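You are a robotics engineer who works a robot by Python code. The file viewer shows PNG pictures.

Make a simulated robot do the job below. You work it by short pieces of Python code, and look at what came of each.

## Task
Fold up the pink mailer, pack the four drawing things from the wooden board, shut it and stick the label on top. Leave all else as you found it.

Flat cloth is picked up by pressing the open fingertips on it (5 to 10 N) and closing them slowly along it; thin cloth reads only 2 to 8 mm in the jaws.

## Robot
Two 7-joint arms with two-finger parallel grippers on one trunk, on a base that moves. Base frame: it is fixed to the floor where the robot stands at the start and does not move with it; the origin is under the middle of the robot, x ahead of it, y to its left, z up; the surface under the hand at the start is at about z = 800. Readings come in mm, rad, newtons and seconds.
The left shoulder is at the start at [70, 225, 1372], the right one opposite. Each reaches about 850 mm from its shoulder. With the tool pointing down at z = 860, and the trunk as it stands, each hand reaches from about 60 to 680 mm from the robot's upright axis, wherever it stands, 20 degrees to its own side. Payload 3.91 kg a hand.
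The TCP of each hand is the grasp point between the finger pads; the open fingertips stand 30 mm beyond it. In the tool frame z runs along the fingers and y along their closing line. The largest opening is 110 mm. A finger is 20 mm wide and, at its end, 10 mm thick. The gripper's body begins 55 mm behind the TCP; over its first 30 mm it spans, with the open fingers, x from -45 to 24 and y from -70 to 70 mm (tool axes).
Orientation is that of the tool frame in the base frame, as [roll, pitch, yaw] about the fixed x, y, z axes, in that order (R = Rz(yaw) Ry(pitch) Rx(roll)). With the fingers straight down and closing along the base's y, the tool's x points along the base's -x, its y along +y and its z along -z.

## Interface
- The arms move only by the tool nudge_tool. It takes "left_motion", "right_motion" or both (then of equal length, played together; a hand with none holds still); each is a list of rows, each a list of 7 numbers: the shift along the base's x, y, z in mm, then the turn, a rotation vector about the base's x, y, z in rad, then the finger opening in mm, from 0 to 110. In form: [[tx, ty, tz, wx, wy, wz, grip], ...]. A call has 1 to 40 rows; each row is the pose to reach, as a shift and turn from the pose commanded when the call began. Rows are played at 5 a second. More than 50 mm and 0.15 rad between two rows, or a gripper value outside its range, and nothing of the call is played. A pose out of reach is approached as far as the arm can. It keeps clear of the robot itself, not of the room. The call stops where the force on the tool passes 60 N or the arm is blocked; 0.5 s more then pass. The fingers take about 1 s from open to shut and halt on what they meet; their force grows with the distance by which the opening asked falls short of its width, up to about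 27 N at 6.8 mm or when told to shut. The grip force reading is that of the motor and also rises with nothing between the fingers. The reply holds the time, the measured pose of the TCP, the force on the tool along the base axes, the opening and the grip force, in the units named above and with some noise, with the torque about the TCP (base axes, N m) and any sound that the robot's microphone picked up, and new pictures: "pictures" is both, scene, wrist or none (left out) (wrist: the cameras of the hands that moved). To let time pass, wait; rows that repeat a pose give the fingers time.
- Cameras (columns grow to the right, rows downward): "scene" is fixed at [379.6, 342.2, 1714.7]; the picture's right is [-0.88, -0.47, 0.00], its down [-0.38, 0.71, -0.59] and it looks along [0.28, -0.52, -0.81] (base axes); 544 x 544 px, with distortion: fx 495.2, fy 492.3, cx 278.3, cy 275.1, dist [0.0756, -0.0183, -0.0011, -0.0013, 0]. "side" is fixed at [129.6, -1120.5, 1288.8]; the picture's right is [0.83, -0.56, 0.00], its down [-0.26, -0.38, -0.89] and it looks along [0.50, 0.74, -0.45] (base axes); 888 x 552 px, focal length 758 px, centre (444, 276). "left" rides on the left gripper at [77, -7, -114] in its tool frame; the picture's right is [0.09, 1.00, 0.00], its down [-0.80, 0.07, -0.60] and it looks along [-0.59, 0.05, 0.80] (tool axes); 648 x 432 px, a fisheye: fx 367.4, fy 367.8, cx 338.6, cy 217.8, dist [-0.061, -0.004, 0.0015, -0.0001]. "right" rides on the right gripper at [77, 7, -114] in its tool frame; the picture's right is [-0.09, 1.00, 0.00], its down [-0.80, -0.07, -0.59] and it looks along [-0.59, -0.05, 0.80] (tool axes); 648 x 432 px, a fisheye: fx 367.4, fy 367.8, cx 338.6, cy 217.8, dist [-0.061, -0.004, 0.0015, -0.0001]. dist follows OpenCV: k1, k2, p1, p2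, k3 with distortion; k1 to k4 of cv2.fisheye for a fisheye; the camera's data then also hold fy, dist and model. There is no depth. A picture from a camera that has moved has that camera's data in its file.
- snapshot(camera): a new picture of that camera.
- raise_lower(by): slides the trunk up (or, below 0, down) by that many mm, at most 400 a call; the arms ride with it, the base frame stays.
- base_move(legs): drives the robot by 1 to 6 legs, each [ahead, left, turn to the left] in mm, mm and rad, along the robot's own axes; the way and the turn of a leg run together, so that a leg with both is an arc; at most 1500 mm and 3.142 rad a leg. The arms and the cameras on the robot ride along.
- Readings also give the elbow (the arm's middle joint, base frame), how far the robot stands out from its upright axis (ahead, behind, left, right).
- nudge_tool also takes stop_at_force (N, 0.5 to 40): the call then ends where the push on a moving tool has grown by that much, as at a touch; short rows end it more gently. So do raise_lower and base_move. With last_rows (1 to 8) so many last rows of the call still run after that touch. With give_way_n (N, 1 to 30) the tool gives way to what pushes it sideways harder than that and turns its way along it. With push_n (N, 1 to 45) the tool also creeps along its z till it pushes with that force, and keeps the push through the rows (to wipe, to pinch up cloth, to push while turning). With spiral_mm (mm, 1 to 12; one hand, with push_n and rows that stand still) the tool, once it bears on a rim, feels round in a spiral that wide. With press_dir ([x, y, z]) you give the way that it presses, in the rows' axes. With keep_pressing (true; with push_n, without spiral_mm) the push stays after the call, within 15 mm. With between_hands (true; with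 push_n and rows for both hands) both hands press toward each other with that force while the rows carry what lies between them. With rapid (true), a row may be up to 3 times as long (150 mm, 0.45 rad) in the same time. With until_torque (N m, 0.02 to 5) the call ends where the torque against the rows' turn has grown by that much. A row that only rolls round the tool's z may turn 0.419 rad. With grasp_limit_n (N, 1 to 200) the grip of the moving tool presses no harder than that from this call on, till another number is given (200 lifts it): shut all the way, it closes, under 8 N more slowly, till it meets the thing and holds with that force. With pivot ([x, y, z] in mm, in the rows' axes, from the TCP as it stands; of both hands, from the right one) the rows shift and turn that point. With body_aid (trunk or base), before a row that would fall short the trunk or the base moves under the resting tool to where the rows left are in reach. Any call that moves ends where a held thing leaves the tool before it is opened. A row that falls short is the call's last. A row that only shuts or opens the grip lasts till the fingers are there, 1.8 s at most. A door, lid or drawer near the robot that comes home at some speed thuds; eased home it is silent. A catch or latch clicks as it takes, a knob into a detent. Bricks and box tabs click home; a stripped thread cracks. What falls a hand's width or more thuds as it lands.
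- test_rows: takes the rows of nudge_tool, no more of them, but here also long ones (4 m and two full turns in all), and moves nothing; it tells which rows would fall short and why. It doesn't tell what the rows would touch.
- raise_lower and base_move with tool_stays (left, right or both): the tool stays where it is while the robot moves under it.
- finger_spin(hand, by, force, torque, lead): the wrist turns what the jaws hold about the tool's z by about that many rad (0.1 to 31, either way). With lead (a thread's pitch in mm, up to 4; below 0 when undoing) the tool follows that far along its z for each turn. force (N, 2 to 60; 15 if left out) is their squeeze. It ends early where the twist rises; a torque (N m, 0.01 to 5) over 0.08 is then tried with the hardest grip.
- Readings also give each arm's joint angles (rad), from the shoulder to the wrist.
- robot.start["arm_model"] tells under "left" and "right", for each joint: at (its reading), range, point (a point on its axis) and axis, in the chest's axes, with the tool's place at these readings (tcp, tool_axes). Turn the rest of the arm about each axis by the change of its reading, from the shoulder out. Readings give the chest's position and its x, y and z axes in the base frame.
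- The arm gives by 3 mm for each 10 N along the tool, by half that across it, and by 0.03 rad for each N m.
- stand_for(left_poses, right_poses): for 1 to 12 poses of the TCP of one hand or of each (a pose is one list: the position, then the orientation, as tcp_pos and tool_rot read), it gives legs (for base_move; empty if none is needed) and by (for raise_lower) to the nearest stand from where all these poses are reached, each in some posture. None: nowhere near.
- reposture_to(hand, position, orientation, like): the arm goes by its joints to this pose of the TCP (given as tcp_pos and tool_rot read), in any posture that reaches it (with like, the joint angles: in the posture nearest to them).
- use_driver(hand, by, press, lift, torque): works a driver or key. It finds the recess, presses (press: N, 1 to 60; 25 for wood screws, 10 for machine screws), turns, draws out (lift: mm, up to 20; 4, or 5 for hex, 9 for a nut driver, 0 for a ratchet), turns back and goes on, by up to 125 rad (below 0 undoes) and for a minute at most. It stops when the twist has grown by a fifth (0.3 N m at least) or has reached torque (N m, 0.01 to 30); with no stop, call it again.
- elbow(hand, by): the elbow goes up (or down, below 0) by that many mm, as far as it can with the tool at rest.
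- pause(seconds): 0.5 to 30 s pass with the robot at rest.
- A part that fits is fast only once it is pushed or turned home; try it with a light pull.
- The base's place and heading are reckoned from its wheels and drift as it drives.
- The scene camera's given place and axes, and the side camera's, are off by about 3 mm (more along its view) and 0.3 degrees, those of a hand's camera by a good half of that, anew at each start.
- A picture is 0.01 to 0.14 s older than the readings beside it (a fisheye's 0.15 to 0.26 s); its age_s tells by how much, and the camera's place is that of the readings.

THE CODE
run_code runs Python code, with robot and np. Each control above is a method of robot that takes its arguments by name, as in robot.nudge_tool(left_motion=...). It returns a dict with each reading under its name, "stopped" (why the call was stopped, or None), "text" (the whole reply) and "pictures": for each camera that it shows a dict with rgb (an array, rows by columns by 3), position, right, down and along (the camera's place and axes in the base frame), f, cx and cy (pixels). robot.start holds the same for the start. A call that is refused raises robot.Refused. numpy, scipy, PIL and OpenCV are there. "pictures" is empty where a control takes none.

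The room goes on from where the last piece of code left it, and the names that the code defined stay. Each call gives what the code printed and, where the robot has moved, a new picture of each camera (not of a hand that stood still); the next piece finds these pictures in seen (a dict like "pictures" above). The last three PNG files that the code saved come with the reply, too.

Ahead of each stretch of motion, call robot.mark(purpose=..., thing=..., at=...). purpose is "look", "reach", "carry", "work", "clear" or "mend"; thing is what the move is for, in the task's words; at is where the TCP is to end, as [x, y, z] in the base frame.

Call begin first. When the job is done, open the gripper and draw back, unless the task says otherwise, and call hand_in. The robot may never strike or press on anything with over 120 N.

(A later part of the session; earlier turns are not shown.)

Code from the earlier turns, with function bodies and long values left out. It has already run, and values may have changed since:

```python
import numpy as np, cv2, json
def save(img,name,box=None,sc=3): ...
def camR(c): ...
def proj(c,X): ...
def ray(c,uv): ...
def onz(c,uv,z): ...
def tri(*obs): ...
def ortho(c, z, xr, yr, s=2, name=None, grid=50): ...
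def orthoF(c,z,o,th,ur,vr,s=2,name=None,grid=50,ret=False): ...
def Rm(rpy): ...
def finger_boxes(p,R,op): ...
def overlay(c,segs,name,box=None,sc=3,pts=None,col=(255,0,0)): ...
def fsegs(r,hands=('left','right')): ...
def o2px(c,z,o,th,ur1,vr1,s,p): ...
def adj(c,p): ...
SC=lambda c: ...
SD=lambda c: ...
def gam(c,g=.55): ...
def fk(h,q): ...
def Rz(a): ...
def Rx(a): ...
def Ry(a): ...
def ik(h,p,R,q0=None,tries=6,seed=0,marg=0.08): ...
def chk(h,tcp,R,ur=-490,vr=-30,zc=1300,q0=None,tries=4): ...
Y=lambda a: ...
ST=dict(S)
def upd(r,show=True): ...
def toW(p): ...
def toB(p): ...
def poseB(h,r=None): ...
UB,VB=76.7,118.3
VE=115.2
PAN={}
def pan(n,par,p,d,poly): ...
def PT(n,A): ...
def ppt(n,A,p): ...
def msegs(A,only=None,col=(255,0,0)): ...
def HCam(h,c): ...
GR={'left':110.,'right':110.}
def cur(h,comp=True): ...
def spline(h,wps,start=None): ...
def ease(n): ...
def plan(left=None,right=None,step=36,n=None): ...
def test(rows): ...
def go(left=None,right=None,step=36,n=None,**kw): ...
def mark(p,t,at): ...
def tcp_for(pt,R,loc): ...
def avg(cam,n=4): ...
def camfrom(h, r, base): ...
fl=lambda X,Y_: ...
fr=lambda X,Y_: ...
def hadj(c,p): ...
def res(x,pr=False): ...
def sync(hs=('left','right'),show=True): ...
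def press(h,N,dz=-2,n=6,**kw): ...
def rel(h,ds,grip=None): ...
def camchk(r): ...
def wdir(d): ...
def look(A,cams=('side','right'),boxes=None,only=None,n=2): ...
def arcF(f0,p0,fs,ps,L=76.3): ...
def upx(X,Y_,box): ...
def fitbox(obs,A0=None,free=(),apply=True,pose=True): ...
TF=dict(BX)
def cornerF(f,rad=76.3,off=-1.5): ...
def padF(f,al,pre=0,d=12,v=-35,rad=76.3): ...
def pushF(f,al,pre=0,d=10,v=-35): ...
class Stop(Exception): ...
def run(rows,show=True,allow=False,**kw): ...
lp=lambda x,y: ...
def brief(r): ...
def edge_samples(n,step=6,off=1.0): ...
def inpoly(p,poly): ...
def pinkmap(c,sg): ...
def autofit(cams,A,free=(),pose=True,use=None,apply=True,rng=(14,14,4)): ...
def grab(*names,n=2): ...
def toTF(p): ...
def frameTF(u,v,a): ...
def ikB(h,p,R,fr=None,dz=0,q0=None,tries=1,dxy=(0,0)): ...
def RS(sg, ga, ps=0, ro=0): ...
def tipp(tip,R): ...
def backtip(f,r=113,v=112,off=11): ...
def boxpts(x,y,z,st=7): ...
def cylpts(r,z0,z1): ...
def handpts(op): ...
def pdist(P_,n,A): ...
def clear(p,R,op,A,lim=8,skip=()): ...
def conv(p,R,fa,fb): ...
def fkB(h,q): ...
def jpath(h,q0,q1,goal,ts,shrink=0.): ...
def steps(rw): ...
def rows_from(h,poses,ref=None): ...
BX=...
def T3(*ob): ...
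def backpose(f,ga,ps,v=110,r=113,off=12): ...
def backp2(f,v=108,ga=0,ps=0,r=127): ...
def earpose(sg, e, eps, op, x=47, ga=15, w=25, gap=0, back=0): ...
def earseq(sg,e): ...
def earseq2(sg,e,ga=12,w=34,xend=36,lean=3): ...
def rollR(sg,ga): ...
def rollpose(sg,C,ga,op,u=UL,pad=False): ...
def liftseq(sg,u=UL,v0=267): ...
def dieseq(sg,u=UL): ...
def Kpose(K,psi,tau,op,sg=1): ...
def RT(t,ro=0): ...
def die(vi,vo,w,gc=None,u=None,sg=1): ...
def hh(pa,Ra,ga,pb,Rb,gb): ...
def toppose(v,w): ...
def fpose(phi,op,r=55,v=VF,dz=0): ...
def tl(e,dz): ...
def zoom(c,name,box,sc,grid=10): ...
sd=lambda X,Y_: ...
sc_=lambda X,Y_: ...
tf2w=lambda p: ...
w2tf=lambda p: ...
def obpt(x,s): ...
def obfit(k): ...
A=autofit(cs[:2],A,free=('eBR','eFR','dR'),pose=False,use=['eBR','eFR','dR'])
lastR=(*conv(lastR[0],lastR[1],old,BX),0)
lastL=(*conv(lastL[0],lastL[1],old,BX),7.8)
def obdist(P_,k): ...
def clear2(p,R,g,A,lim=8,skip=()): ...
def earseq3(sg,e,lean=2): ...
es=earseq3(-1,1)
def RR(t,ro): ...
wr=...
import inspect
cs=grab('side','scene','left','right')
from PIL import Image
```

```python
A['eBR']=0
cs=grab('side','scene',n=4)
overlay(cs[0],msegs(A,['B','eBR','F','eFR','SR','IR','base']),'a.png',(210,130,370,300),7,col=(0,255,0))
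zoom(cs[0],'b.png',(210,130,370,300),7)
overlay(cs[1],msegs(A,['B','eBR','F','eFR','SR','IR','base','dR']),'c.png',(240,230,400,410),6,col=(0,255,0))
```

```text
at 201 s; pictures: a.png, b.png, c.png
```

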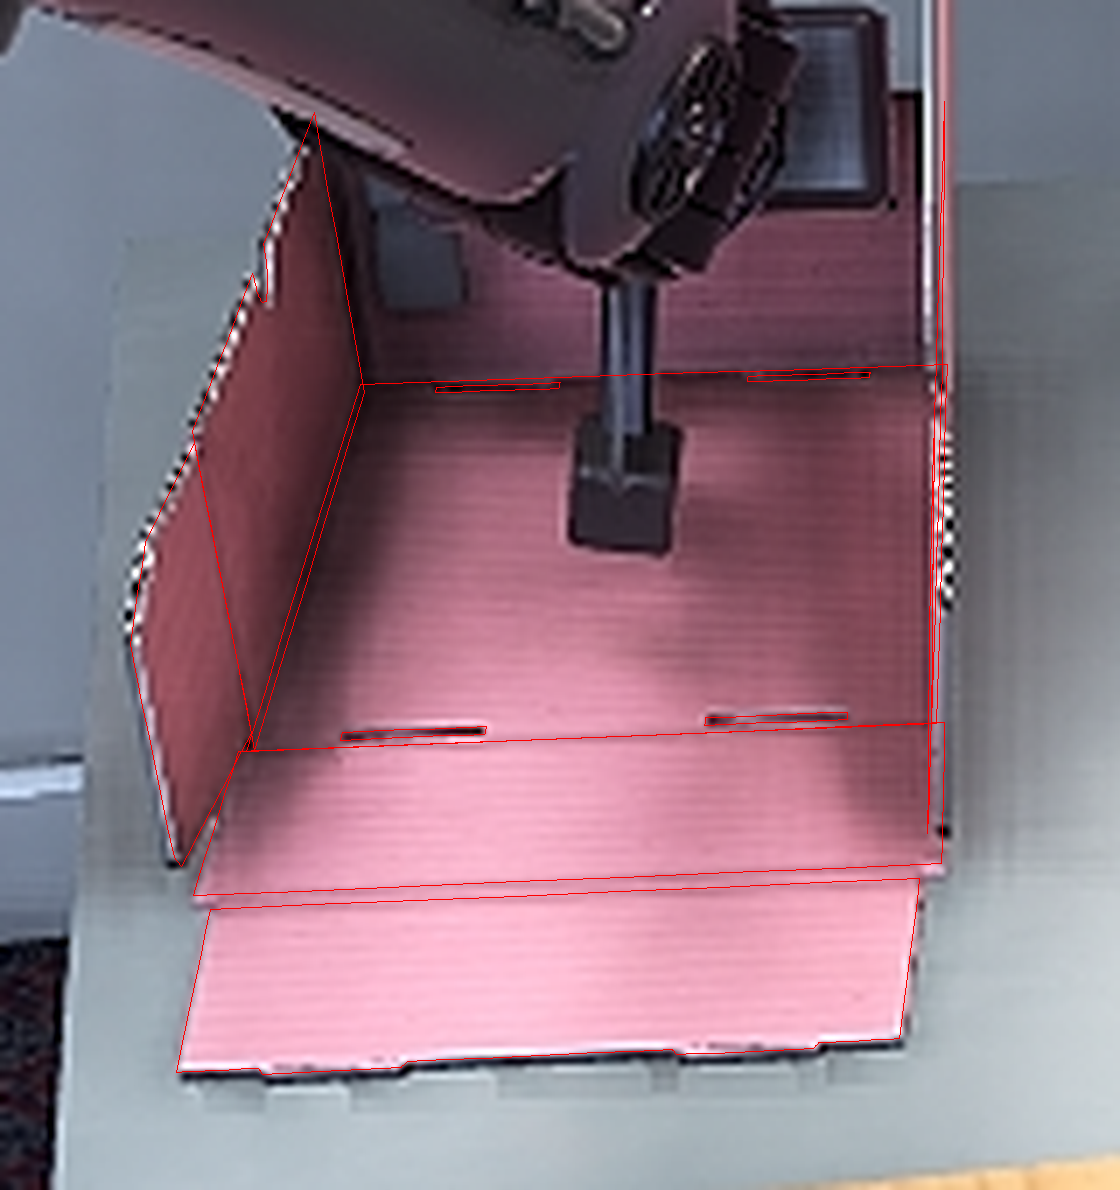

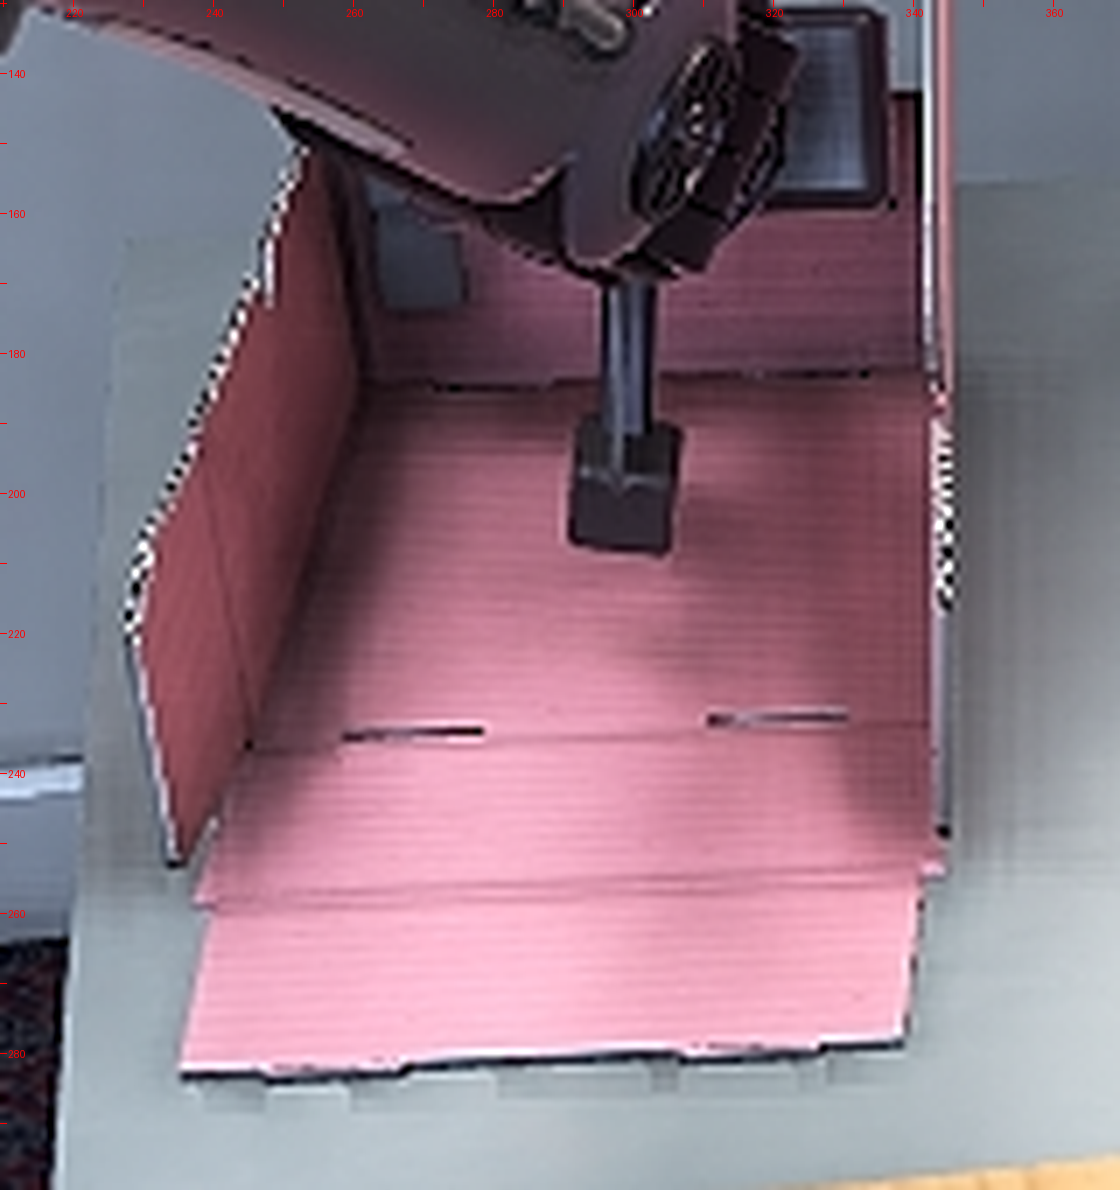

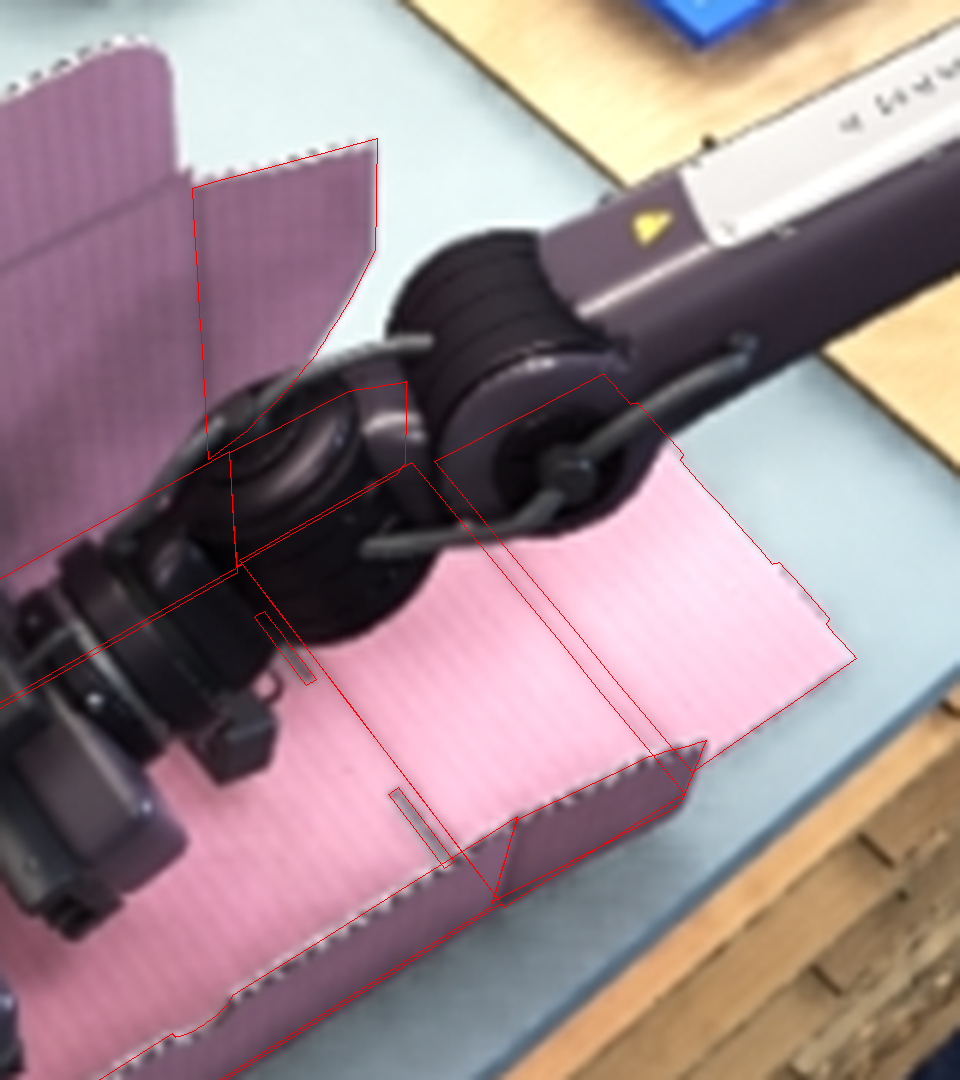

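```python
Rs=RS(-1,17)
wr2=[((14.5,76,80),lastR[1],0)]+[(w[0],w[1],w[2]) for w in wr[:-1]]+[((124,-203,43.5),Rs,40)]
wr2[-2]=((108,-232,56),Rs,20)
f,L=spline('right',wr2,start=lastR[:2])
n=26
ps=[f(t) for t in ease(n)]
ps=[(np.array(lastR[0])+[0,-1,1],lastR[1],0),(np.array(lastR[0])+[0,-3,2.5],lastR[1],0)]+ps
rw=rows_from('right',ps,ref=lastR); print(L,steps(rw))
lw=[[0,0,float(np.interp(i,[8,14],[0,-4.5])),0,0,0,0] for i in range(len(rw))]
for i,(p,R,g) in enumerate(ps): print(i,p.round(0),round(g),clear2(p,R,g,A,10))
r=test(dict(left_motion=lw,right_motion=rw))
```

```text
1025.5870706763453 (np.float64(43.235565121899), np.float64(0.14010752331644108))
0 [15. 82. 74.] 0 [('f+', 'eBL', 3.4), ('f+', 'SL', 3.4), ('f+', 'TL', 2.0), ('f+', 'IL', -1.1), ('f-', 'eBL', 1.8), ('f-', 'SL', 3.4), ('f-', 'TL', 2.0), ('f-', 'IL', -1.1)]
1 [15. 80. 75.] 0 [('f+', 'eBL', 5.8), ('f+', 'SL', 5.4), ('f+', 'TL', 1.8), ('f+', 'IL', -0.5), ('f-', 'eBL', 4.0), ('f-', 'SL', 5.5), ('f-', 'TL', 1.8), ('f-', 'IL', -0.5)]
2 [14. 72. 86.] 0 [('f+', 'IL', 9.7), ('f-', 'IL', 9.7)]
3 [ 12.  44. 107.] 0 []
4 [  6.   5. 124.] 0 []
5 [  3. -18. 127.] 0 []
6 [  0. -36. 129.] 0 []
7 [ -2. -52. 130.] 0 []
8 [ -4. -65. 131.] 0 []
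9 [ -5. -79. 132.] 0 []
10 [ -5. -93. 132.] 0 []
11 [  -5. -108.  131.] 0 []
12 [  -4. -123.  130.] 0 []
13 [  -4. -138.  129.] 0 []
14 [  -3. -152.  127.] 0 []
15 [  -2. -166.  124.] 0 []
16 [  -1. -178.  122.] 0 []
17 [   1. -189.  119.] 0 []
18 [   4. -201.  115.] 0 []
19 [  10. -213.  111.] 0 []
20 [  18. -223.  106.] 0 []
21 [  27. -232.  100.] 0 []
22 [  38. -237.   93.] 0 []
23 [  51. -238.   85.] 3 []
24 [  74. -237.   74.] 10 []
25 [ 100. -234.   61.] 17 []
26 [ 117. -221.   50.] 31 [('f-', 'eBR', 9.3)]
27 [ 124. -203.   44.] 40 [('f-', 'eBR', 9.0)]
every row is in reach
at 201 s; pictures: scene, side
```

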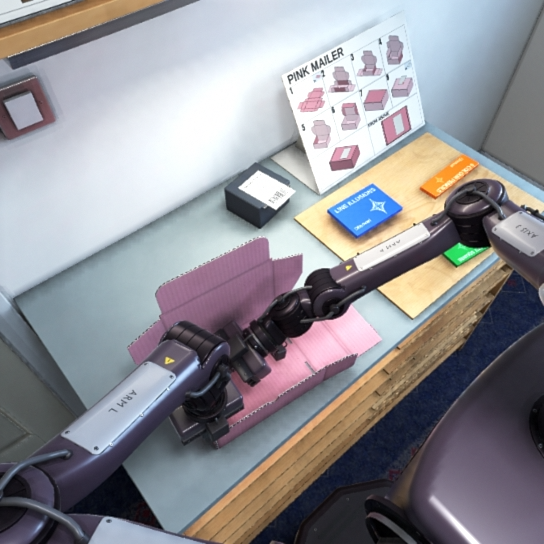

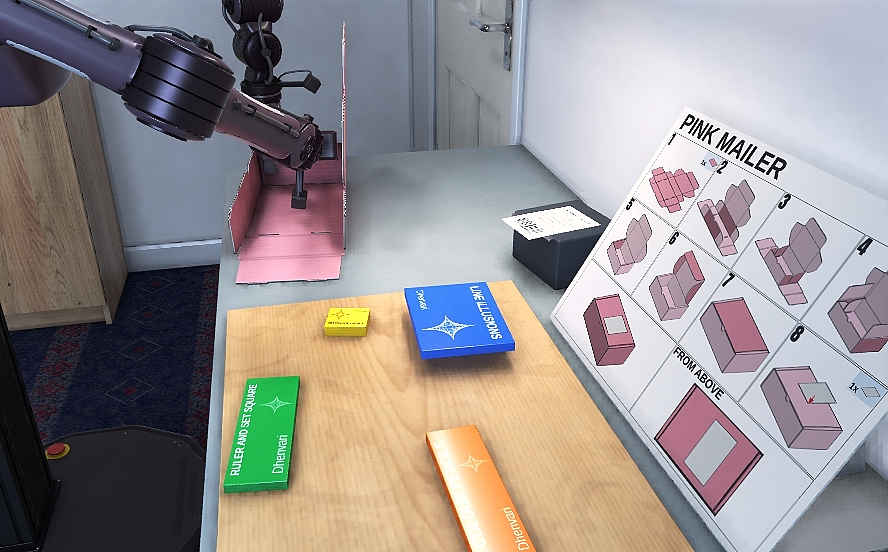

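```python
mark('reach','right back ear of the pink mailer',(124,-203,43.5))
r=run(dict(left_motion=lw,right_motion=rw))
lastL=(np.array(lastL[0])+[0,0,-4.5],lastL[1],0); lastR=ps[-1]
cs=grab('side','scene','right')
overlay(cs[0],msegs(A)+fsegs(ST),'a.png',(200,100,480,340),4.5,col=(0,255,0))
overlay(cs[2],msegs(A)+fsegs(ST),'b.png',None,2,col=(0,255,0))
```

```text
t 207.4 stopped: None
  left p [-53.9 114.7  56.4] zyx [-179.6   -0.3    1.3] F [-0.6  3.8 13.7]  T [-0.97  0.08 -0.04] op 8.9 g 26.5 q [ 1.76  0.7  -2.12  1.99 -1.14 -0.05 -0.45]
  right p [ 124.  -202.8   42.7] zyx [-90.1   0.4  72.9] F [-0.8 -0.4 -0.2]  T [0.   0.   0.01] op 39.8 g 0.0 q [ 1.25  0.85 -2.08  1.23  0.29  0.95 -1.97]
  | stops so far: 2, the hardest at 89 N
at 207 s; pictures: scene, right, side, a.png, b.png
```

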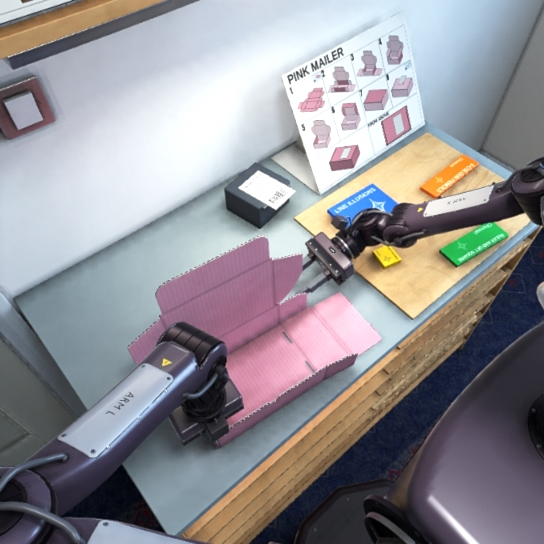

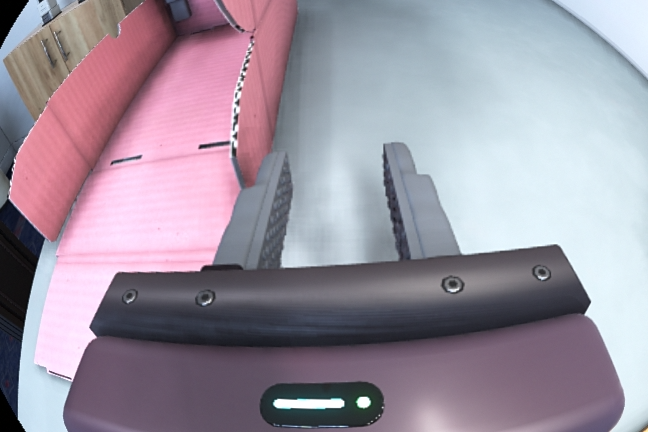

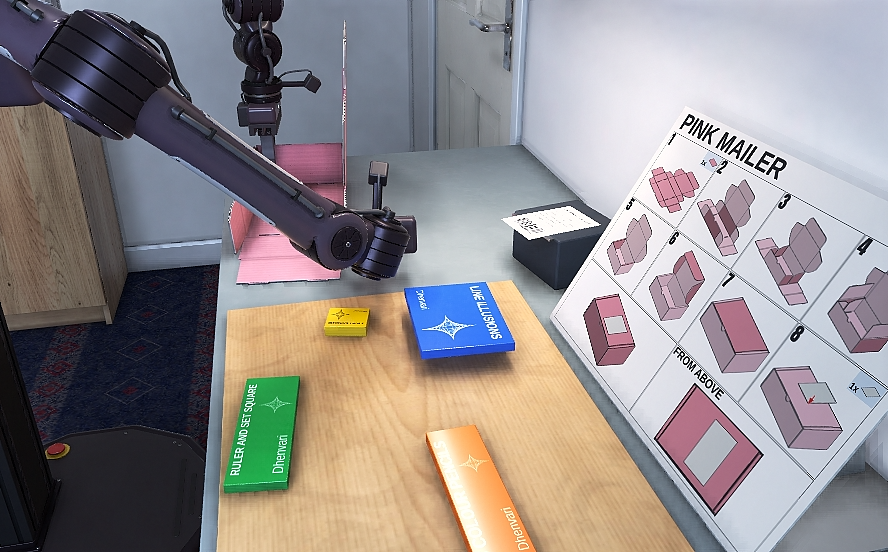

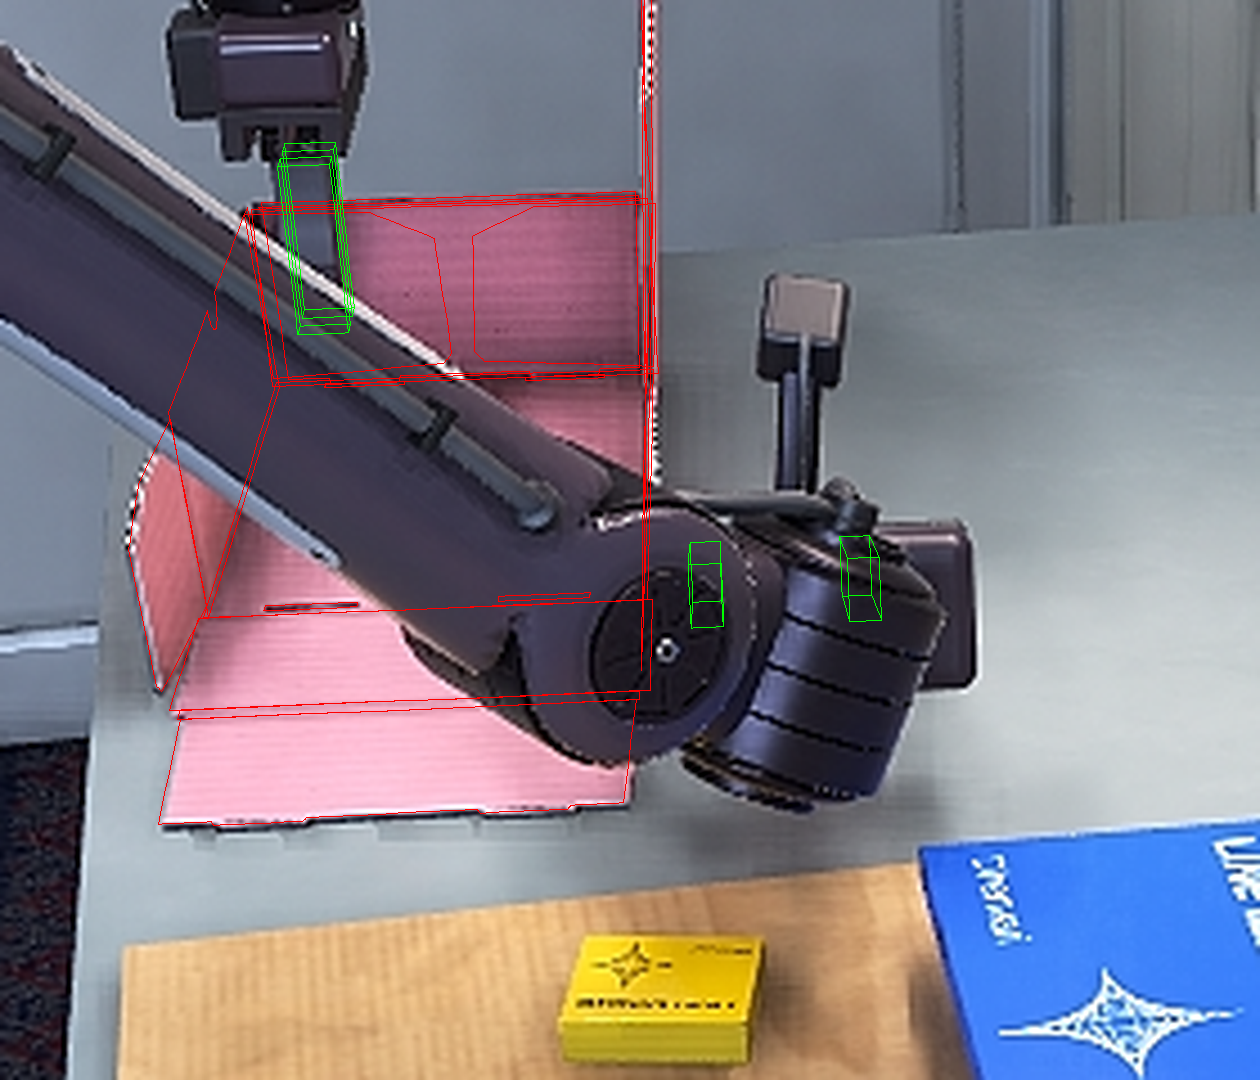

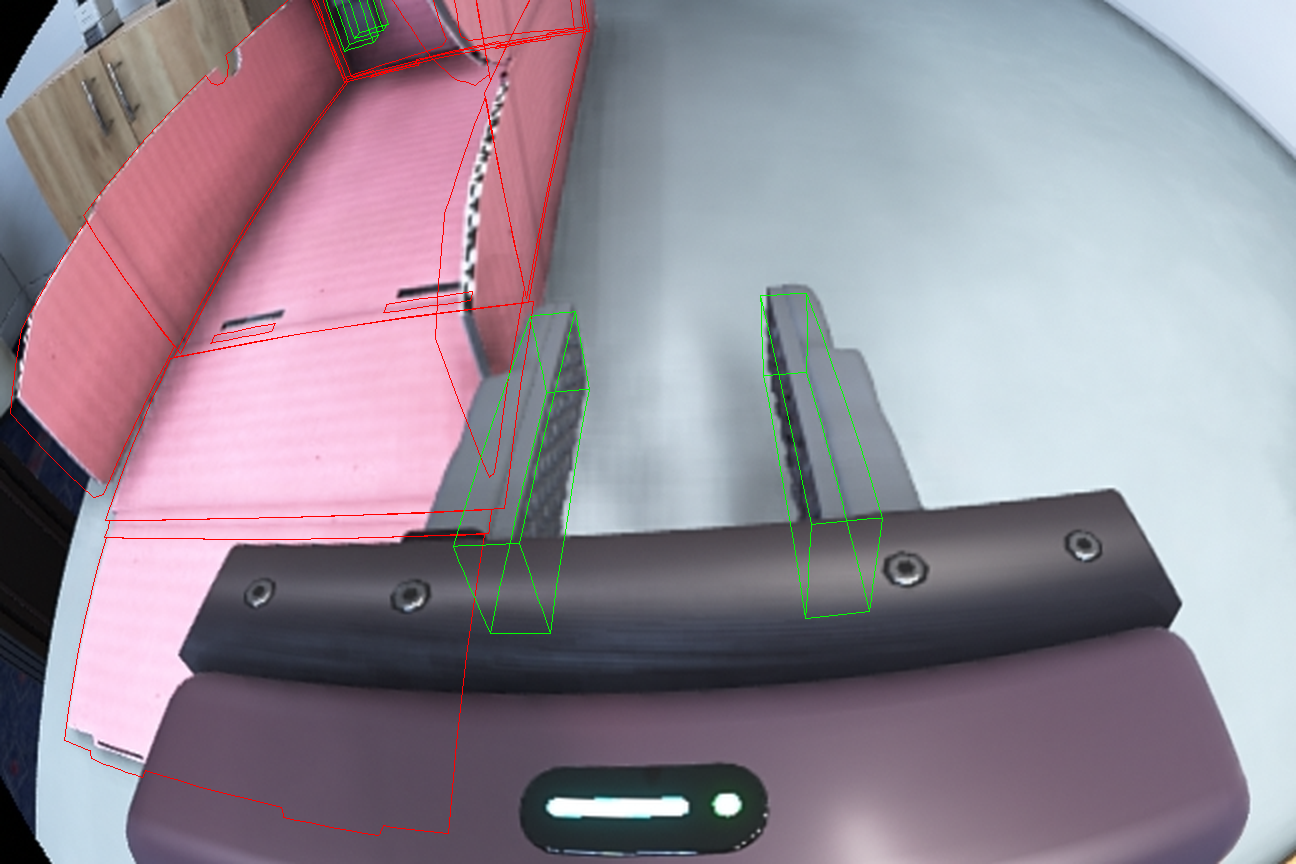

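```python
es=earseq3(-1,1)
R12=es[-1][1]; fin=tipp((UB+.8,-(VE-36),34),R12)
ps=[(p,R,op) for p,R,op,eps in es[:-2]]+[(fin,R12,8),(fin,R12,4),(fin,R12,4),(fin,R12,4)]
rw=rows_from('right',ps,ref=lastR); print(steps(rw))
for i,(p,R,g) in enumerate(ps): print(i,p.round(0),round(g),clear2(p,R,g,A,6,skip=('eBR',)))
mark('work','right back ear of the pink mailer',fin)
r=run(dict(right_motion=rw),grasp_limit_n=10)
lastR=ps[-1]
cs=grab('side','scene','right')
A['eBR']=177
overlay(cs[1],msegs(A)+fsegs(ST),'a.png',(120,200,420,480),4,col=(0,255,0))
overlay(cs[2],msegs(A)+fsegs(ST),'b.png',None,2,col=(0,255,0))
```

```text
(np.float64(13.882928328899894), np.float64(0.01047197551196625))
0 [ 118. -195.   43.] 66 []
1 [ 108. -194.   43.] 66 []
2 [  96. -189.   42.] 66 []
3 [  85. -180.   42.] 66 []
4 [  76. -169.   42.] 66 []
5 [  72. -158.   41.] 66 []
6 [  70. -149.   41.] 66 []
7 [  69. -141.   41.] 66 []
8 [  71. -131.   41.] 62 []
9 [  72. -122.   40.] 52 []
10 [  74. -116.   40.] 40 []
11 [  77. -112.   40.] 28 []
12 [  78. -111.   40.] 17 [('f+', 'B', 5.4)]
13 [  78. -109.   40.] 8 [('f+', 'B', 0.3), ('f-', 'B', 3.9)]
14 [  78. -109.   40.] 4 [('f+', 'B', -1.5), ('f-', 'B', 1.9)]
15 [  78. -109.   40.] 4 [('f+', 'B', -1.5), ('f-', 'B', 1.9)]
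16 [  78. -109.   40.] 4 [('f+', 'B', -1.5), ('f-', 'B', 1.9)]
t 214.0 stopped: None
  left p [-53.8 114.4  56.4] zyx [-179.8   -0.2    1.4] F [-0.7  2.7 14.2] Fm [-1.47  2.7  14.71] T [-0.9   0.02 -0.19] op 8.9 g 27.5 q [ 1.76  0.7  -2.12  1.99 -1.14 -0.05 -0.45]
  right p [  79.1 -108.6   39.7] zyx [-90.4   0.7  77.9] F [ 3.1 -0.9  3. ] Fm [ 2.33 -0.09  1.09] T [-0.31  0.42  0.38] op 7.8 g 18.9 q [ 1.17  0.77 -2.03  1.38  0.33  0.75 -2.  ]
  | stops so far: 2, the hardest at 89 N
at 214 s; pictures: scene, right, side, a.png, b.png
```

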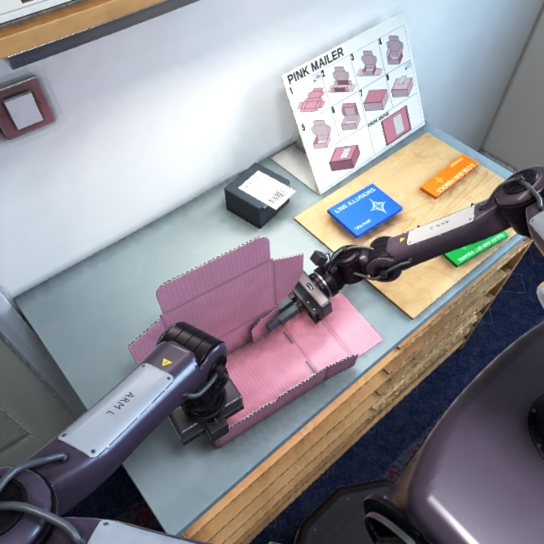

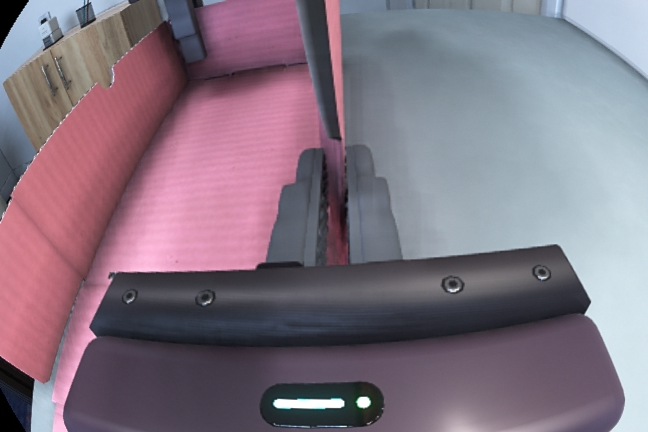

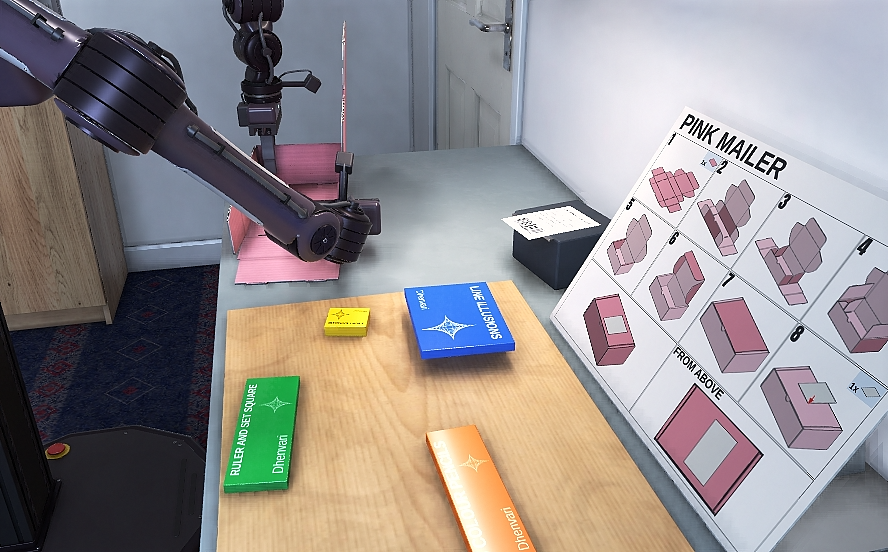

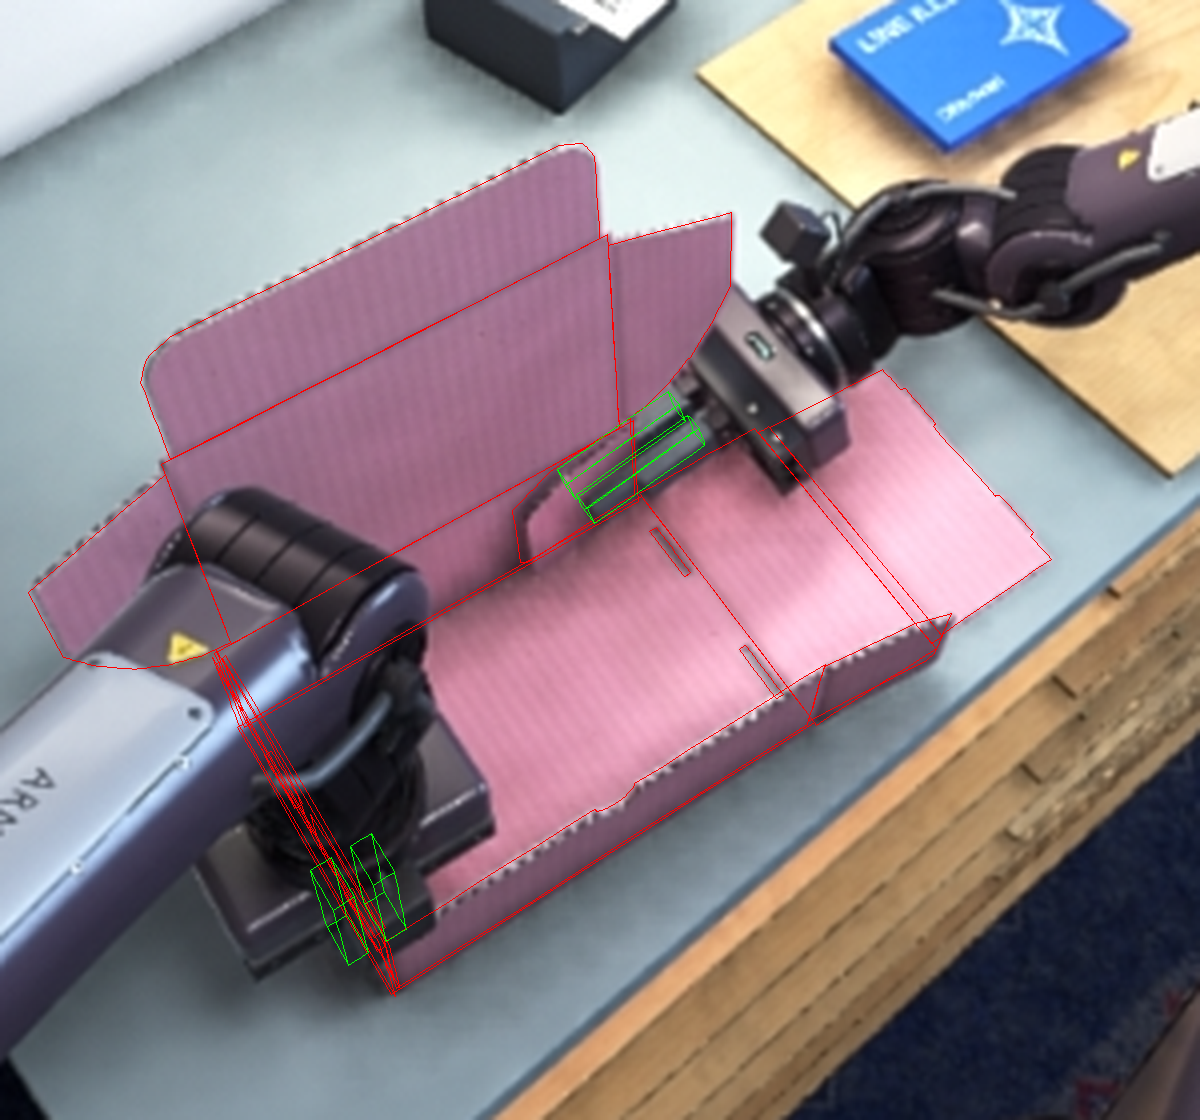

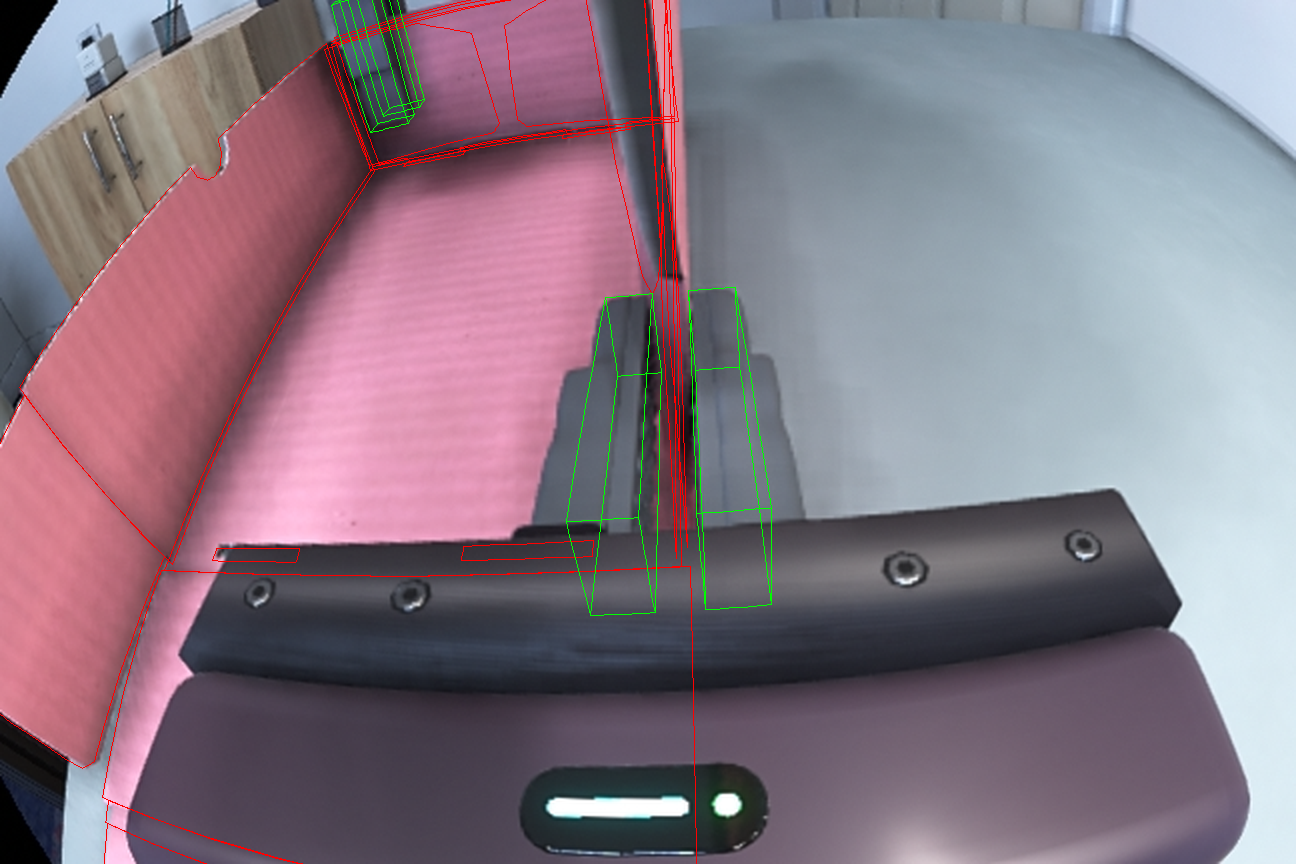

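```python
A['eBR']=90
ef=earseq3(-1,-1); finF=tipp((-(UB+.8),-(VE-36),34),R12)
Rs=RS(-1,17)
wps=[((78,-116,40.5),R12,30),((74,-140,42),RS(-1,14),56),((55,-172,45),RS(-1,16),56),((0,-210,47),Rs,30),((-60,-229,47),Rs,16),((-108,-229,46),Rs,16),((-123,-217,44.5),Rs,26),((-124,-201,43.5),Rs,42)]
GR['right']=8
f,L=spline('right',wps,start=lastR[:2]); n=17
ps=[f(t) for t in ease(n)]; print(L)
ps2=[(p,R,op) for p,R,op,eps in ef[:-2]]+[(finF,R12,8),(finF,R12,4),(finF,R12,4),(finF,R12,4)]
for i,(p,R,g) in enumerate(ps+ps2): print(i,p.round(0),round(g),clear2(p,R,g,A,7,skip=('eFR',) if i>=n else ()))
rw=rows_from('right',ps+ps2,ref=lastR); print(steps(rw),len(rw))
r=robot.test_rows(right_motion=rw); print(r['text'])
```

```text
311.23154014887996
0 [  78. -110.   40.] 15 [('f+', 'B', 4.0), ('f+', 'eBR', 5.5), ('f-', 'B', 6.9), ('f-', 'eBR', -1.1)]
1 [  78. -115.   40.] 28 [('f-', 'eBR', -1.3)]
2 [  76. -129.   41.] 45 [('f-', 'eBR', -1.3)]
3 [  72. -146.   43.] 56 [('f-', 'eBR', -1.2)]
4 [  61. -164.   44.] 56 []
5 [  48. -179.   45.] 52 []
6 [  32. -192.   46.] 44 []
7 [  15. -203.   47.] 36 []
8 [  -3. -212.   47.] 29 []
9 [ -22. -220.   47.] 25 []
10 [ -42. -227.   47.] 20 []
11 [ -62. -229.   47.] 16 []
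12 [ -82. -229.   47.] 16 []
13 [-103. -229.   46.] 16 []
14 [-121. -221.   45.] 23 []
15 [-124. -208.   44.] 35 []
16 [-124. -201.   44.] 42 [('f+', 'eFR', 2.9)]
17 [-118. -195.   43.] 66 []
18 [-108. -194.   43.] 66 []
19 [ -96. -189.   42.] 66 []
20 [ -85. -180.   42.] 66 []
21 [ -76. -169.   42.] 66 []
22 [ -72. -158.   41.] 66 []
23 [ -70. -149.   41.] 66 []
24 [ -69. -141.   41.] 66 []
25 [ -71. -131.   41.] 62 []
26 [ -72. -122.   40.] 52 []
27 [ -74. -116.   40.] 40 []
28 [ -77. -112.   40.] 28 []
29 [ -78. -111.   40.] 17 [('f-', 'F', 5.8)]
30 [ -78. -109.   40.] 8 [('f+', 'F', 3.7), ('f-', 'F', 0.6)]
31 [ -78. -109.   40.] 4 [('f+', 'F', 1.7), ('f-', 'F', -1.4)]
32 [ -78. -109.   40.] 4 [('f+', 'F', 1.7), ('f-', 'F', -1.4)]
33 [ -78. -109.   40.] 4 [('f+', 'F', 1.7), ('f-', 'F', -1.4)]
(np.float64(21.110803555496936), np.float64(0.021310497695803347)) 34
every row is in reach
at 214 s; pictures: scene, side
```

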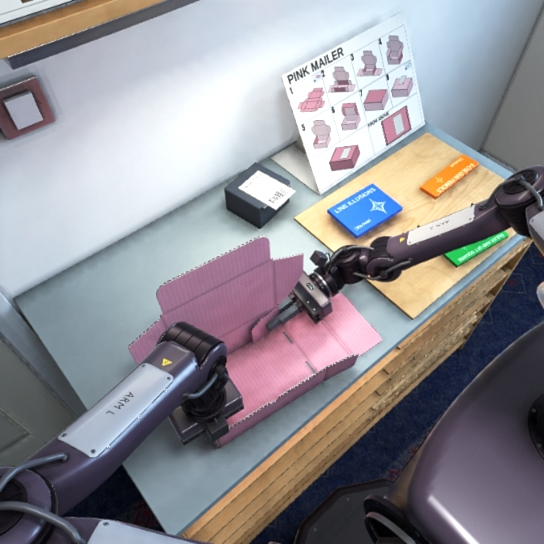

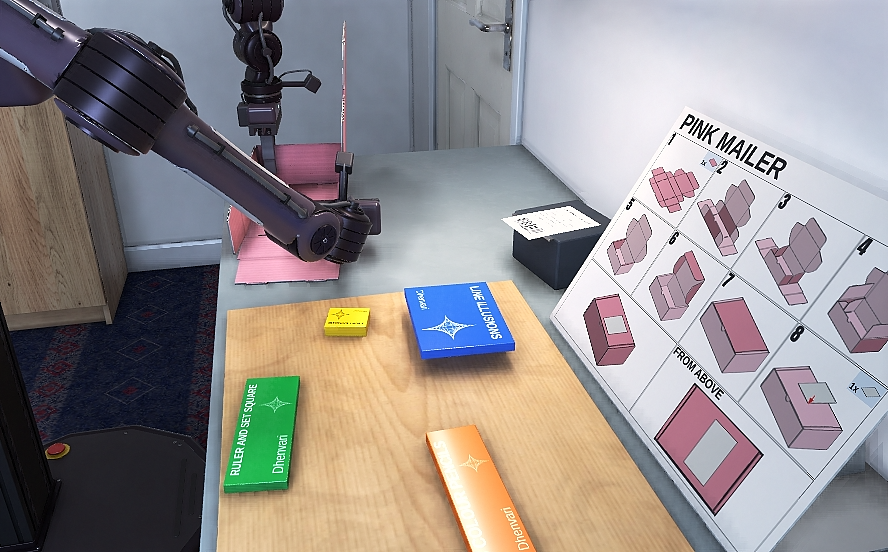

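```python
wps[-2]=((-125,-218,44.5),Rs,24); wps[-1]=((-127,-201,43.5),Rs,38)
f,L=spline('right',wps,start=lastR[:2]); n=14
ps=[f(t) for t in ease(n)]
ps[0]=(ps[0][0]*[1,0,1]+[0,-109,0],ps[0][1],22)
for i,(p,R,g) in enumerate(ps): print(i,p.round(0),round(g),clear2(p,R,g,A,7))
rw=rows_from('right',ps,ref=lastR)
mark('reach','right front ear of the pink mailer',ps[-1][0])
r=run(dict(right_motion=rw)); lastR=ps[-1]
cs=grab('side','scene','right')
old=dict(BX)
A=autofit(cs[:2],A,['eBR','B','F','eFR'],True,use=['base','SR','IR','TR','B','lid','tuck','dL','dR','F','eFR','eBR'],apply=False)
overlay(cs[1],msegs(A)+fsegs(ST),'a.png',(120,200,420,480),4,col=(0,255,0))
overlay(cs[2],msegs(A)+fsegs(ST),'b.png',None,2,col=(0,255,0))
```

```text
0 [  78. -109.   40.] 22 [('f-', 'eBR', -1.1)]
1 [  78. -118.   41.] 33 [('f-', 'eBR', -1.1)]
2 [  75. -138.   42.] 54 [('f-', 'eBR', -1.3)]
3 [  64. -160.   44.] 56 []
4 [  48. -179.   45.] 52 []
5 [  28. -195.   46.] 42 []
6 [   6. -207.   47.] 33 []
7 [ -17. -218.   47.] 26 []
8 [ -41. -226.   47.] 20 []
9 [ -65. -229.   47.] 16 []
10 [ -91. -229.   47.] 16 []
11 [-116. -227.   46.] 19 []
12 [-126. -212.   44.] 30 []
13 [-127. -201.   44.] 38 [('f+', 'eFR', 6.3)]
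t 218.5 stopped: None
  left p [-53.9 114.4  56.3] zyx [-179.8   -0.2    1.4] F [ 0.5  3.8 14.9]  T [-1.03  0.28 -0.16] op 8.9 g 27.0 q [ 1.76  0.7  -2.13  1.98 -1.13 -0.05 -0.45]
  right p [-127.8 -199.8   43.3] zyx [-89.9  -0.2  73.2] F [-0.3  0.5 -0.2]  T [ 0.04  0.   -0.02] op 37.9 g 0.1 q [ 1.08  1.36 -2.14  2.05  0.09  0.59 -2.52]
  | stops so far: 2, the hardest at 89 N
autofit shift [-0.06 -1.23 -0.24] {'eBR': 89.7, 'B': 86.3, 'F': 85.7, 'eFR': -5.4} -241
at 219 s; pictures: scene, right, side, a.png, b.png
```

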